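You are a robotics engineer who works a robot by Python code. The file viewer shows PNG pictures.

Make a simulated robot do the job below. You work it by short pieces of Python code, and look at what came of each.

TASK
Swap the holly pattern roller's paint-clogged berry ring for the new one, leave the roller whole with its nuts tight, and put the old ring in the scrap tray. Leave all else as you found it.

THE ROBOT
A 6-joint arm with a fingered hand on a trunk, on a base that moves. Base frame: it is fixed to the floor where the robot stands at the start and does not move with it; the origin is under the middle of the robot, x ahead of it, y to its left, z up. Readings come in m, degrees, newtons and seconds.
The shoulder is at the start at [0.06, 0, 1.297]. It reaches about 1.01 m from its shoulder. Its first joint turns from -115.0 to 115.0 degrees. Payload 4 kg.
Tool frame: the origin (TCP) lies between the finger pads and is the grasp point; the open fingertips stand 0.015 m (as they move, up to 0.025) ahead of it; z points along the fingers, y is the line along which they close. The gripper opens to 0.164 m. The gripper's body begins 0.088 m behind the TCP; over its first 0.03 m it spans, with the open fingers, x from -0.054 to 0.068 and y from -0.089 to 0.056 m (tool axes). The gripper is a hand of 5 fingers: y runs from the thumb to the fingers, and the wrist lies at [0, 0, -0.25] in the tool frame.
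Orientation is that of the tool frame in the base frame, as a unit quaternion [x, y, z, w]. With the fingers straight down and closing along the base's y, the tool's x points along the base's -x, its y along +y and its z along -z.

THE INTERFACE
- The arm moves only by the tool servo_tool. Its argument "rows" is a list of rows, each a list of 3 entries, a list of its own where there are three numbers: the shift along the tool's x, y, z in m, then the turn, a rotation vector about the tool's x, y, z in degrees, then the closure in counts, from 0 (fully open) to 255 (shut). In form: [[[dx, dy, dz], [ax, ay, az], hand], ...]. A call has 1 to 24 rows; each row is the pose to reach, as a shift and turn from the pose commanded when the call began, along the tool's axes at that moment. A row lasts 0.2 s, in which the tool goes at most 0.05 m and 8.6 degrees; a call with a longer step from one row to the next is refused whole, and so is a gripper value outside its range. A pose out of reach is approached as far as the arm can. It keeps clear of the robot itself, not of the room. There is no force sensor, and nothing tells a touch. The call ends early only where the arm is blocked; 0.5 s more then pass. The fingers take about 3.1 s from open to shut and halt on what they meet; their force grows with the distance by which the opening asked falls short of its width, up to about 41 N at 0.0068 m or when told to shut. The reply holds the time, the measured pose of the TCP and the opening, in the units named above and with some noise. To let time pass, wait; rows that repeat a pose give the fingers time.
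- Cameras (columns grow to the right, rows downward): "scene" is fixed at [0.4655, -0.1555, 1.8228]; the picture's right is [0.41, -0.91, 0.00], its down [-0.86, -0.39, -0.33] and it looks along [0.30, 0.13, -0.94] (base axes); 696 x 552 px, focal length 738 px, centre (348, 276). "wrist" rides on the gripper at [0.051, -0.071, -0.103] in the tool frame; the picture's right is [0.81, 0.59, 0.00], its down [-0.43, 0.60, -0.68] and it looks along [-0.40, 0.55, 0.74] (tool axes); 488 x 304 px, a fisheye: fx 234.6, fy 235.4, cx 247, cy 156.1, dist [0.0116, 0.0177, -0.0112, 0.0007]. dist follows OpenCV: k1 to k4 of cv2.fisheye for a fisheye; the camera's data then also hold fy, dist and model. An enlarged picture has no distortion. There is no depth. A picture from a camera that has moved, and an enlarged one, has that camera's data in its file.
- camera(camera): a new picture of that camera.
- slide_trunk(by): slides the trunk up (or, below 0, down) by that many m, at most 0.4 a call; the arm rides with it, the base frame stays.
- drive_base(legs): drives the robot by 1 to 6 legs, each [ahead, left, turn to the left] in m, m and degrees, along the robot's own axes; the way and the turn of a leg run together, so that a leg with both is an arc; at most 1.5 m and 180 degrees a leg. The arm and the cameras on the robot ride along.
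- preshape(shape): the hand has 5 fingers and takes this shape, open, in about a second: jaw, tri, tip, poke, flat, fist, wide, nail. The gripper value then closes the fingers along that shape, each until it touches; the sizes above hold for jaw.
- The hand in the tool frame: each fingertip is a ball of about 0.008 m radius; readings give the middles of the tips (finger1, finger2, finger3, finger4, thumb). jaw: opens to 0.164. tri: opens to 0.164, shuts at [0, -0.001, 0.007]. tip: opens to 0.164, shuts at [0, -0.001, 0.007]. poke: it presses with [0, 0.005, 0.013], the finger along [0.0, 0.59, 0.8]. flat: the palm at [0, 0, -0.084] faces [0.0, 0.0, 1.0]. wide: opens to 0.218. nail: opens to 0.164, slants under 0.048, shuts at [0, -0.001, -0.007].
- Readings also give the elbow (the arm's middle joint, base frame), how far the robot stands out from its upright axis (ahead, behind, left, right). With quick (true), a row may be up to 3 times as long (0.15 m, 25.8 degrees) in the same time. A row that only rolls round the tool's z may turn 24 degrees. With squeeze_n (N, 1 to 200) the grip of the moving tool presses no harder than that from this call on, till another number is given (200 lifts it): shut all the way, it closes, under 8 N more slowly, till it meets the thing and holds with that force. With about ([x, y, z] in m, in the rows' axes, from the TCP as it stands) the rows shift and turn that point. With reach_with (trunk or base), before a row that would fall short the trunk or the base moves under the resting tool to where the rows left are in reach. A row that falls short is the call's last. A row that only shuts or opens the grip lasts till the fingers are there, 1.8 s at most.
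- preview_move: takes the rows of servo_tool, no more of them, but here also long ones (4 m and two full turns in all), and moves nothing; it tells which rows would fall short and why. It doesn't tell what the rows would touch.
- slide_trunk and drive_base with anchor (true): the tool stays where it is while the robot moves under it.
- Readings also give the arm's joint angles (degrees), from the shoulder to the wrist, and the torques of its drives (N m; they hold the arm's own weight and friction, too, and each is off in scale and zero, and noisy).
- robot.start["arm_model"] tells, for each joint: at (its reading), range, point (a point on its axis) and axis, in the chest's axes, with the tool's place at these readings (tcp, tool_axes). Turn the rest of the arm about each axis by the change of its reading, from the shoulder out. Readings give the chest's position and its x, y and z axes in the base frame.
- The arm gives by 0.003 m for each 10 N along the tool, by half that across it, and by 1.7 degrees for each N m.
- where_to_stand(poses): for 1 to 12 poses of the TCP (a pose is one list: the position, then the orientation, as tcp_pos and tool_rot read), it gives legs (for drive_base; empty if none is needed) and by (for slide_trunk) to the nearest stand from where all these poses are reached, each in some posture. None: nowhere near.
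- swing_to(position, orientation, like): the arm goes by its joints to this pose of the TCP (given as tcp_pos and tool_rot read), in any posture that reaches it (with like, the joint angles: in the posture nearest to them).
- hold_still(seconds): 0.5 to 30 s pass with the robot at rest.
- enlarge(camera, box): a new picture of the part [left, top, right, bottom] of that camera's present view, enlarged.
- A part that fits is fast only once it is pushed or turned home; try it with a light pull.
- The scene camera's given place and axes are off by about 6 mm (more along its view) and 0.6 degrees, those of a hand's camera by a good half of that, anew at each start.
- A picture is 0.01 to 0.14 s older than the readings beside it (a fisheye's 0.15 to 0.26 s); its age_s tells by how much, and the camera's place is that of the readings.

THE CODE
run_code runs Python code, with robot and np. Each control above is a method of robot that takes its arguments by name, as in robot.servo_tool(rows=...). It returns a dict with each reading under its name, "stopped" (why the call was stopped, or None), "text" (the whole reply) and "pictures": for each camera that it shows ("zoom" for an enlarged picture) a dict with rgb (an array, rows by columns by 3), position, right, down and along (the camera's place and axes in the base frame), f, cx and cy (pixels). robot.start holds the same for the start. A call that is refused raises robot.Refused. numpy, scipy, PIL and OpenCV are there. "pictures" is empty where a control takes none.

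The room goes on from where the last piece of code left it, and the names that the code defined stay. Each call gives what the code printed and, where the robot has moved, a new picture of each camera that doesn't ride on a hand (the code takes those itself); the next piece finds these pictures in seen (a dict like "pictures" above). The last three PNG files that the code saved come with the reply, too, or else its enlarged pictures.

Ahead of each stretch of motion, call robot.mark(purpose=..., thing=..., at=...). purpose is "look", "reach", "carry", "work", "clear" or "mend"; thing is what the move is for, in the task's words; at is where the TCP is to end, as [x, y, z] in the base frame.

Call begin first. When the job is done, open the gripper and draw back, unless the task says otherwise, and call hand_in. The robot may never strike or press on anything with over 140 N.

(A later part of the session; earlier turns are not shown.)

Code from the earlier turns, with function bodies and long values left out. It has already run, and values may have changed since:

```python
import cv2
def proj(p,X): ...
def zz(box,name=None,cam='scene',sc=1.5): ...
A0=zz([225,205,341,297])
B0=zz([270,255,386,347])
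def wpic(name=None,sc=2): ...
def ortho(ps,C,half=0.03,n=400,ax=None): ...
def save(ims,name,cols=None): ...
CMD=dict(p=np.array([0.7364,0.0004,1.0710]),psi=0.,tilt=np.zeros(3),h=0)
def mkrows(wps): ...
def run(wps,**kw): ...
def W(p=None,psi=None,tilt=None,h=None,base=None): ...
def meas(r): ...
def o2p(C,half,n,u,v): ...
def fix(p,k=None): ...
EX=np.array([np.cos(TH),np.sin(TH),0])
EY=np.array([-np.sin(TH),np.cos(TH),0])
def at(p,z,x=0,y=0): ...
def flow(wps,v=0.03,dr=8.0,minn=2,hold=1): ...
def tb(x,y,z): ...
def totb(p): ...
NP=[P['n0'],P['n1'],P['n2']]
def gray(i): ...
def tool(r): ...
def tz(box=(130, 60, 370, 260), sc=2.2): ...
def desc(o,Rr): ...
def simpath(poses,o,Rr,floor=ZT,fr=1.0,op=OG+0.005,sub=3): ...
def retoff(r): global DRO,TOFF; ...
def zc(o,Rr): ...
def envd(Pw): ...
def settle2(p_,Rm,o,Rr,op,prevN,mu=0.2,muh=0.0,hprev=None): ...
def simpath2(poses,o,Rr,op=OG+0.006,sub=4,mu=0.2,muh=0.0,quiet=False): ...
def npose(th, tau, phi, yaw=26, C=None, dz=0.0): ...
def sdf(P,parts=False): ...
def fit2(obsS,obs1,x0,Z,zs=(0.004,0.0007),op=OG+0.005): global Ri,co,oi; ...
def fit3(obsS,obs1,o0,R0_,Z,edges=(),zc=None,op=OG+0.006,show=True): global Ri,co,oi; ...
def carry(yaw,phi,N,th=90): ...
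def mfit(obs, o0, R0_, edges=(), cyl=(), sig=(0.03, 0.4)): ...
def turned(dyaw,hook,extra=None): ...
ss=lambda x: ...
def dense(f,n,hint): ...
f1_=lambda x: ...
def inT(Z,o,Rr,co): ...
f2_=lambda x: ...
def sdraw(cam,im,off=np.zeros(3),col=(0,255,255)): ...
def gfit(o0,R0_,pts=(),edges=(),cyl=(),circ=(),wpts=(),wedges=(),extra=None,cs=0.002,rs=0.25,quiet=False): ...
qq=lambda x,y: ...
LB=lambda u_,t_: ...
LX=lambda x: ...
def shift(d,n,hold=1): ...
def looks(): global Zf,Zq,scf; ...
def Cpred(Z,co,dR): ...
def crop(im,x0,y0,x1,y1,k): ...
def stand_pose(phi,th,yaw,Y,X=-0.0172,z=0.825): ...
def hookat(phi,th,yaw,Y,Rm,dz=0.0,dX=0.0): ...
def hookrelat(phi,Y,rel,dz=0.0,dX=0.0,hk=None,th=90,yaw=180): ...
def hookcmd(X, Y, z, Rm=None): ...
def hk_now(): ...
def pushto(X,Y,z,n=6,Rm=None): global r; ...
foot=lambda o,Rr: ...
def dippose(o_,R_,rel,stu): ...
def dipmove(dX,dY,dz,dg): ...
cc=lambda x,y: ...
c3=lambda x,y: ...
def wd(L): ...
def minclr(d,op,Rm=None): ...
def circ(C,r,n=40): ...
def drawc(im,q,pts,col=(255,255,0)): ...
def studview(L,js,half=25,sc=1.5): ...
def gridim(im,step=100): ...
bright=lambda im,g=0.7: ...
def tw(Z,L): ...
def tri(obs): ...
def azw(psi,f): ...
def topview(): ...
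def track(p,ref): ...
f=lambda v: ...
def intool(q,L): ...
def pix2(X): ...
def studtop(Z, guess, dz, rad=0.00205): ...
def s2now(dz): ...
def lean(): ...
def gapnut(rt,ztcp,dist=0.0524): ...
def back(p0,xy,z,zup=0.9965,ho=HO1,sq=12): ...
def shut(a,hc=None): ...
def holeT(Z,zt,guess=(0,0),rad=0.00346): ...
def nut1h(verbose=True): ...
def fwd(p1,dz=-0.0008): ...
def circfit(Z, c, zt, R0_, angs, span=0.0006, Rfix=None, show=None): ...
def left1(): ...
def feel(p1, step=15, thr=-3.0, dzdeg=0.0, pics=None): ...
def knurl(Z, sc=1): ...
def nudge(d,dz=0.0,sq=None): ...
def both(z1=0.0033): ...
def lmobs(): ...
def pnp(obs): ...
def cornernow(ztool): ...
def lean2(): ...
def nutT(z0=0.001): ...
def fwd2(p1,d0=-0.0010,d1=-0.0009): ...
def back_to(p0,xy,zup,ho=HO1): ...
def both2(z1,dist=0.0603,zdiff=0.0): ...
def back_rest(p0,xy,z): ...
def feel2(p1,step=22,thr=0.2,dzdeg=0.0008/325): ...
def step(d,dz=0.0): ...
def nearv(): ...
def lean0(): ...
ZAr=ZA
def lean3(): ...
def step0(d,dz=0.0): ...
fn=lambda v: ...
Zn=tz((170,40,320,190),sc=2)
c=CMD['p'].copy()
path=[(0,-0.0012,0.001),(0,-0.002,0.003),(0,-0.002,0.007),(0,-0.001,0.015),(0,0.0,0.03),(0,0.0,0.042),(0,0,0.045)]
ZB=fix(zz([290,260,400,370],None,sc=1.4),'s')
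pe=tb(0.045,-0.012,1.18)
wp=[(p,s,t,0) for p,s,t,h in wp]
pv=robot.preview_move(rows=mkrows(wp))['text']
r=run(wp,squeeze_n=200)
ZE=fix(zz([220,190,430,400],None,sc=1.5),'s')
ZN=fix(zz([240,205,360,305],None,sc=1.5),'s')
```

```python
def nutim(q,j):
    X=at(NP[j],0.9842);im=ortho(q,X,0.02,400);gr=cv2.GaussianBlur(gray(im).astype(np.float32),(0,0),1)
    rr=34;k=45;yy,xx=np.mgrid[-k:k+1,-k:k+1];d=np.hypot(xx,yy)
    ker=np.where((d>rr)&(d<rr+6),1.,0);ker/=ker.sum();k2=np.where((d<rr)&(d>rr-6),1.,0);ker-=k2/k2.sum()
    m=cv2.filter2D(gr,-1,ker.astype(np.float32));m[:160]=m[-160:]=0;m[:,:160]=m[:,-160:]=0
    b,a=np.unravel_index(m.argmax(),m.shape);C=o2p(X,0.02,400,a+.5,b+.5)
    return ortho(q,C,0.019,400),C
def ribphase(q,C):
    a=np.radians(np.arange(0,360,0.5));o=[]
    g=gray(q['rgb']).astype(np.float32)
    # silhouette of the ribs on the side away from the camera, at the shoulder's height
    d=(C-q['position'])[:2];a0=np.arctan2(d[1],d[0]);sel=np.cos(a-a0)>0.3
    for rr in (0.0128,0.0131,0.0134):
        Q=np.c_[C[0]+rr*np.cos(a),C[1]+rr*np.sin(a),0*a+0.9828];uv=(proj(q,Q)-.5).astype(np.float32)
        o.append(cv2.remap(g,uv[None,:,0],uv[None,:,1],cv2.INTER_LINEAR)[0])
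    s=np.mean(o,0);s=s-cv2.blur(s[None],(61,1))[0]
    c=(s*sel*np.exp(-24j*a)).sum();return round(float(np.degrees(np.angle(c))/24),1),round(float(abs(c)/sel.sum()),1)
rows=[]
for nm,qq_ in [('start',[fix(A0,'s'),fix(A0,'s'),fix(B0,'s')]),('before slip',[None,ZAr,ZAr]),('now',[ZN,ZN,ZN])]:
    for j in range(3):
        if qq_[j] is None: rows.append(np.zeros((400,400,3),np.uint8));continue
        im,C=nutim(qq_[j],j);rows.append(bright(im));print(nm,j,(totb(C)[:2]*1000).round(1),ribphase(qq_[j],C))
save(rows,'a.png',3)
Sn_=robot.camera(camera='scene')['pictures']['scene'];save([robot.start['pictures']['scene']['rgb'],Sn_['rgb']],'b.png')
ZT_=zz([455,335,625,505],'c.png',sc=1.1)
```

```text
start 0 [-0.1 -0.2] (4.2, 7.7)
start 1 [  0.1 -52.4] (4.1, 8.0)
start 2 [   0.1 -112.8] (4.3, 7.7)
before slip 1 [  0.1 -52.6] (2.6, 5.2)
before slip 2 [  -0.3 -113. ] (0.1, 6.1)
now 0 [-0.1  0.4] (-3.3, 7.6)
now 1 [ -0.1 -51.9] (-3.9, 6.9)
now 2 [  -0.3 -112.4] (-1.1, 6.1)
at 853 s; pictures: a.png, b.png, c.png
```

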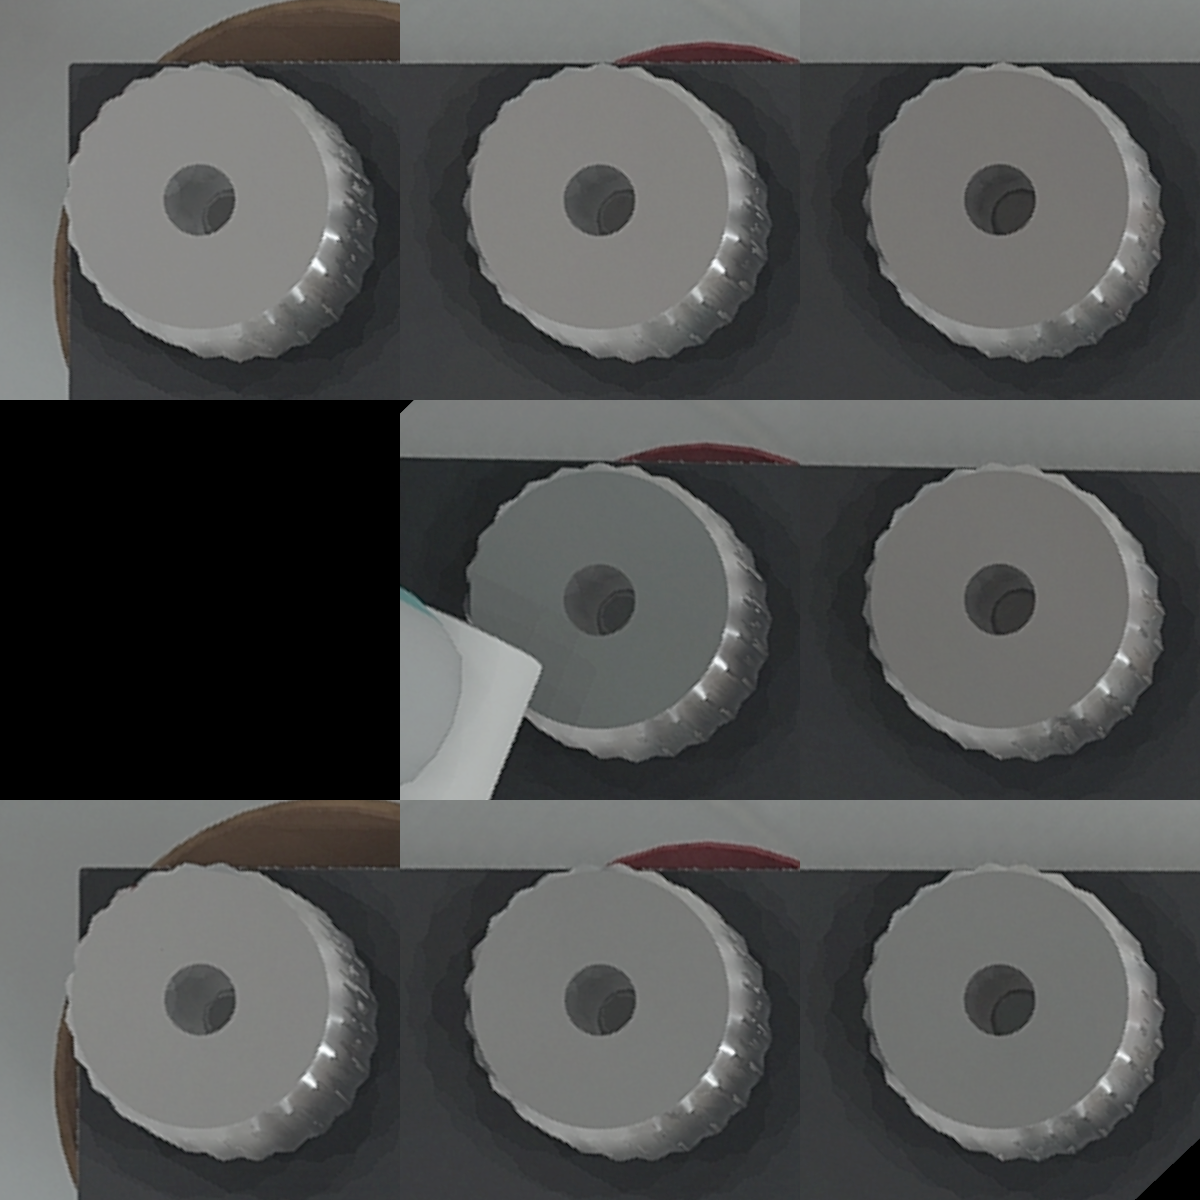

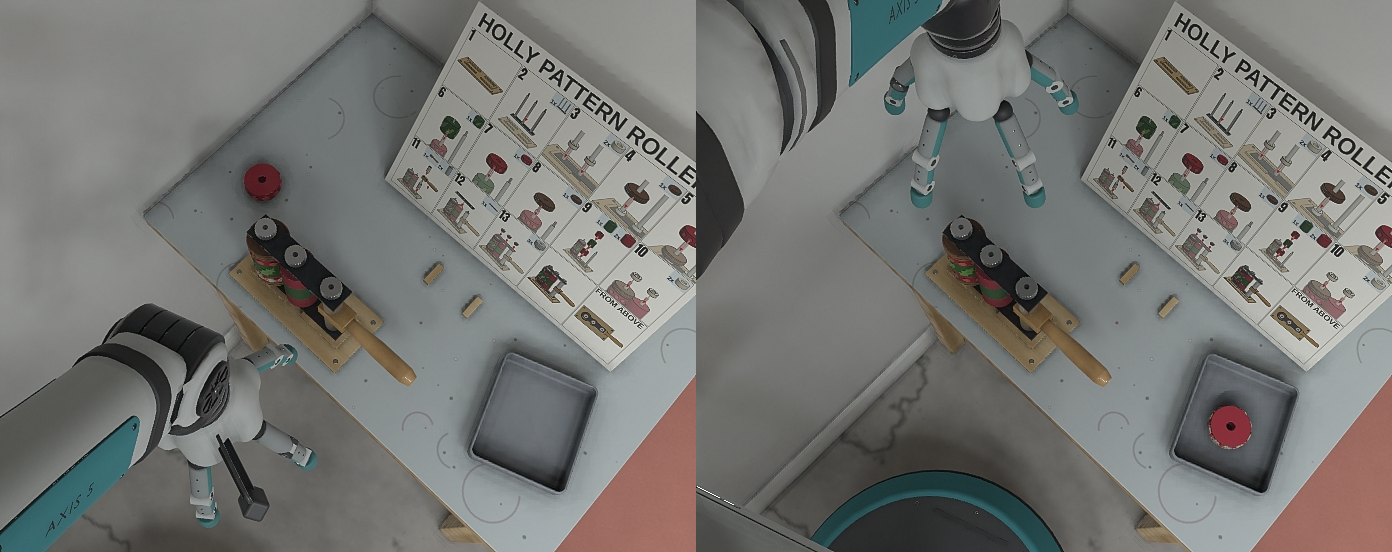

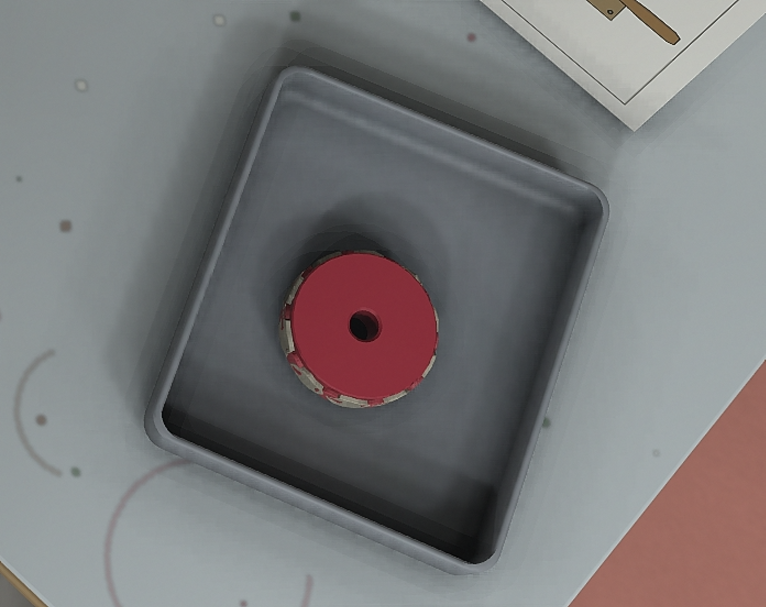

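Request:
hand_in()

```text
Handed in.
```

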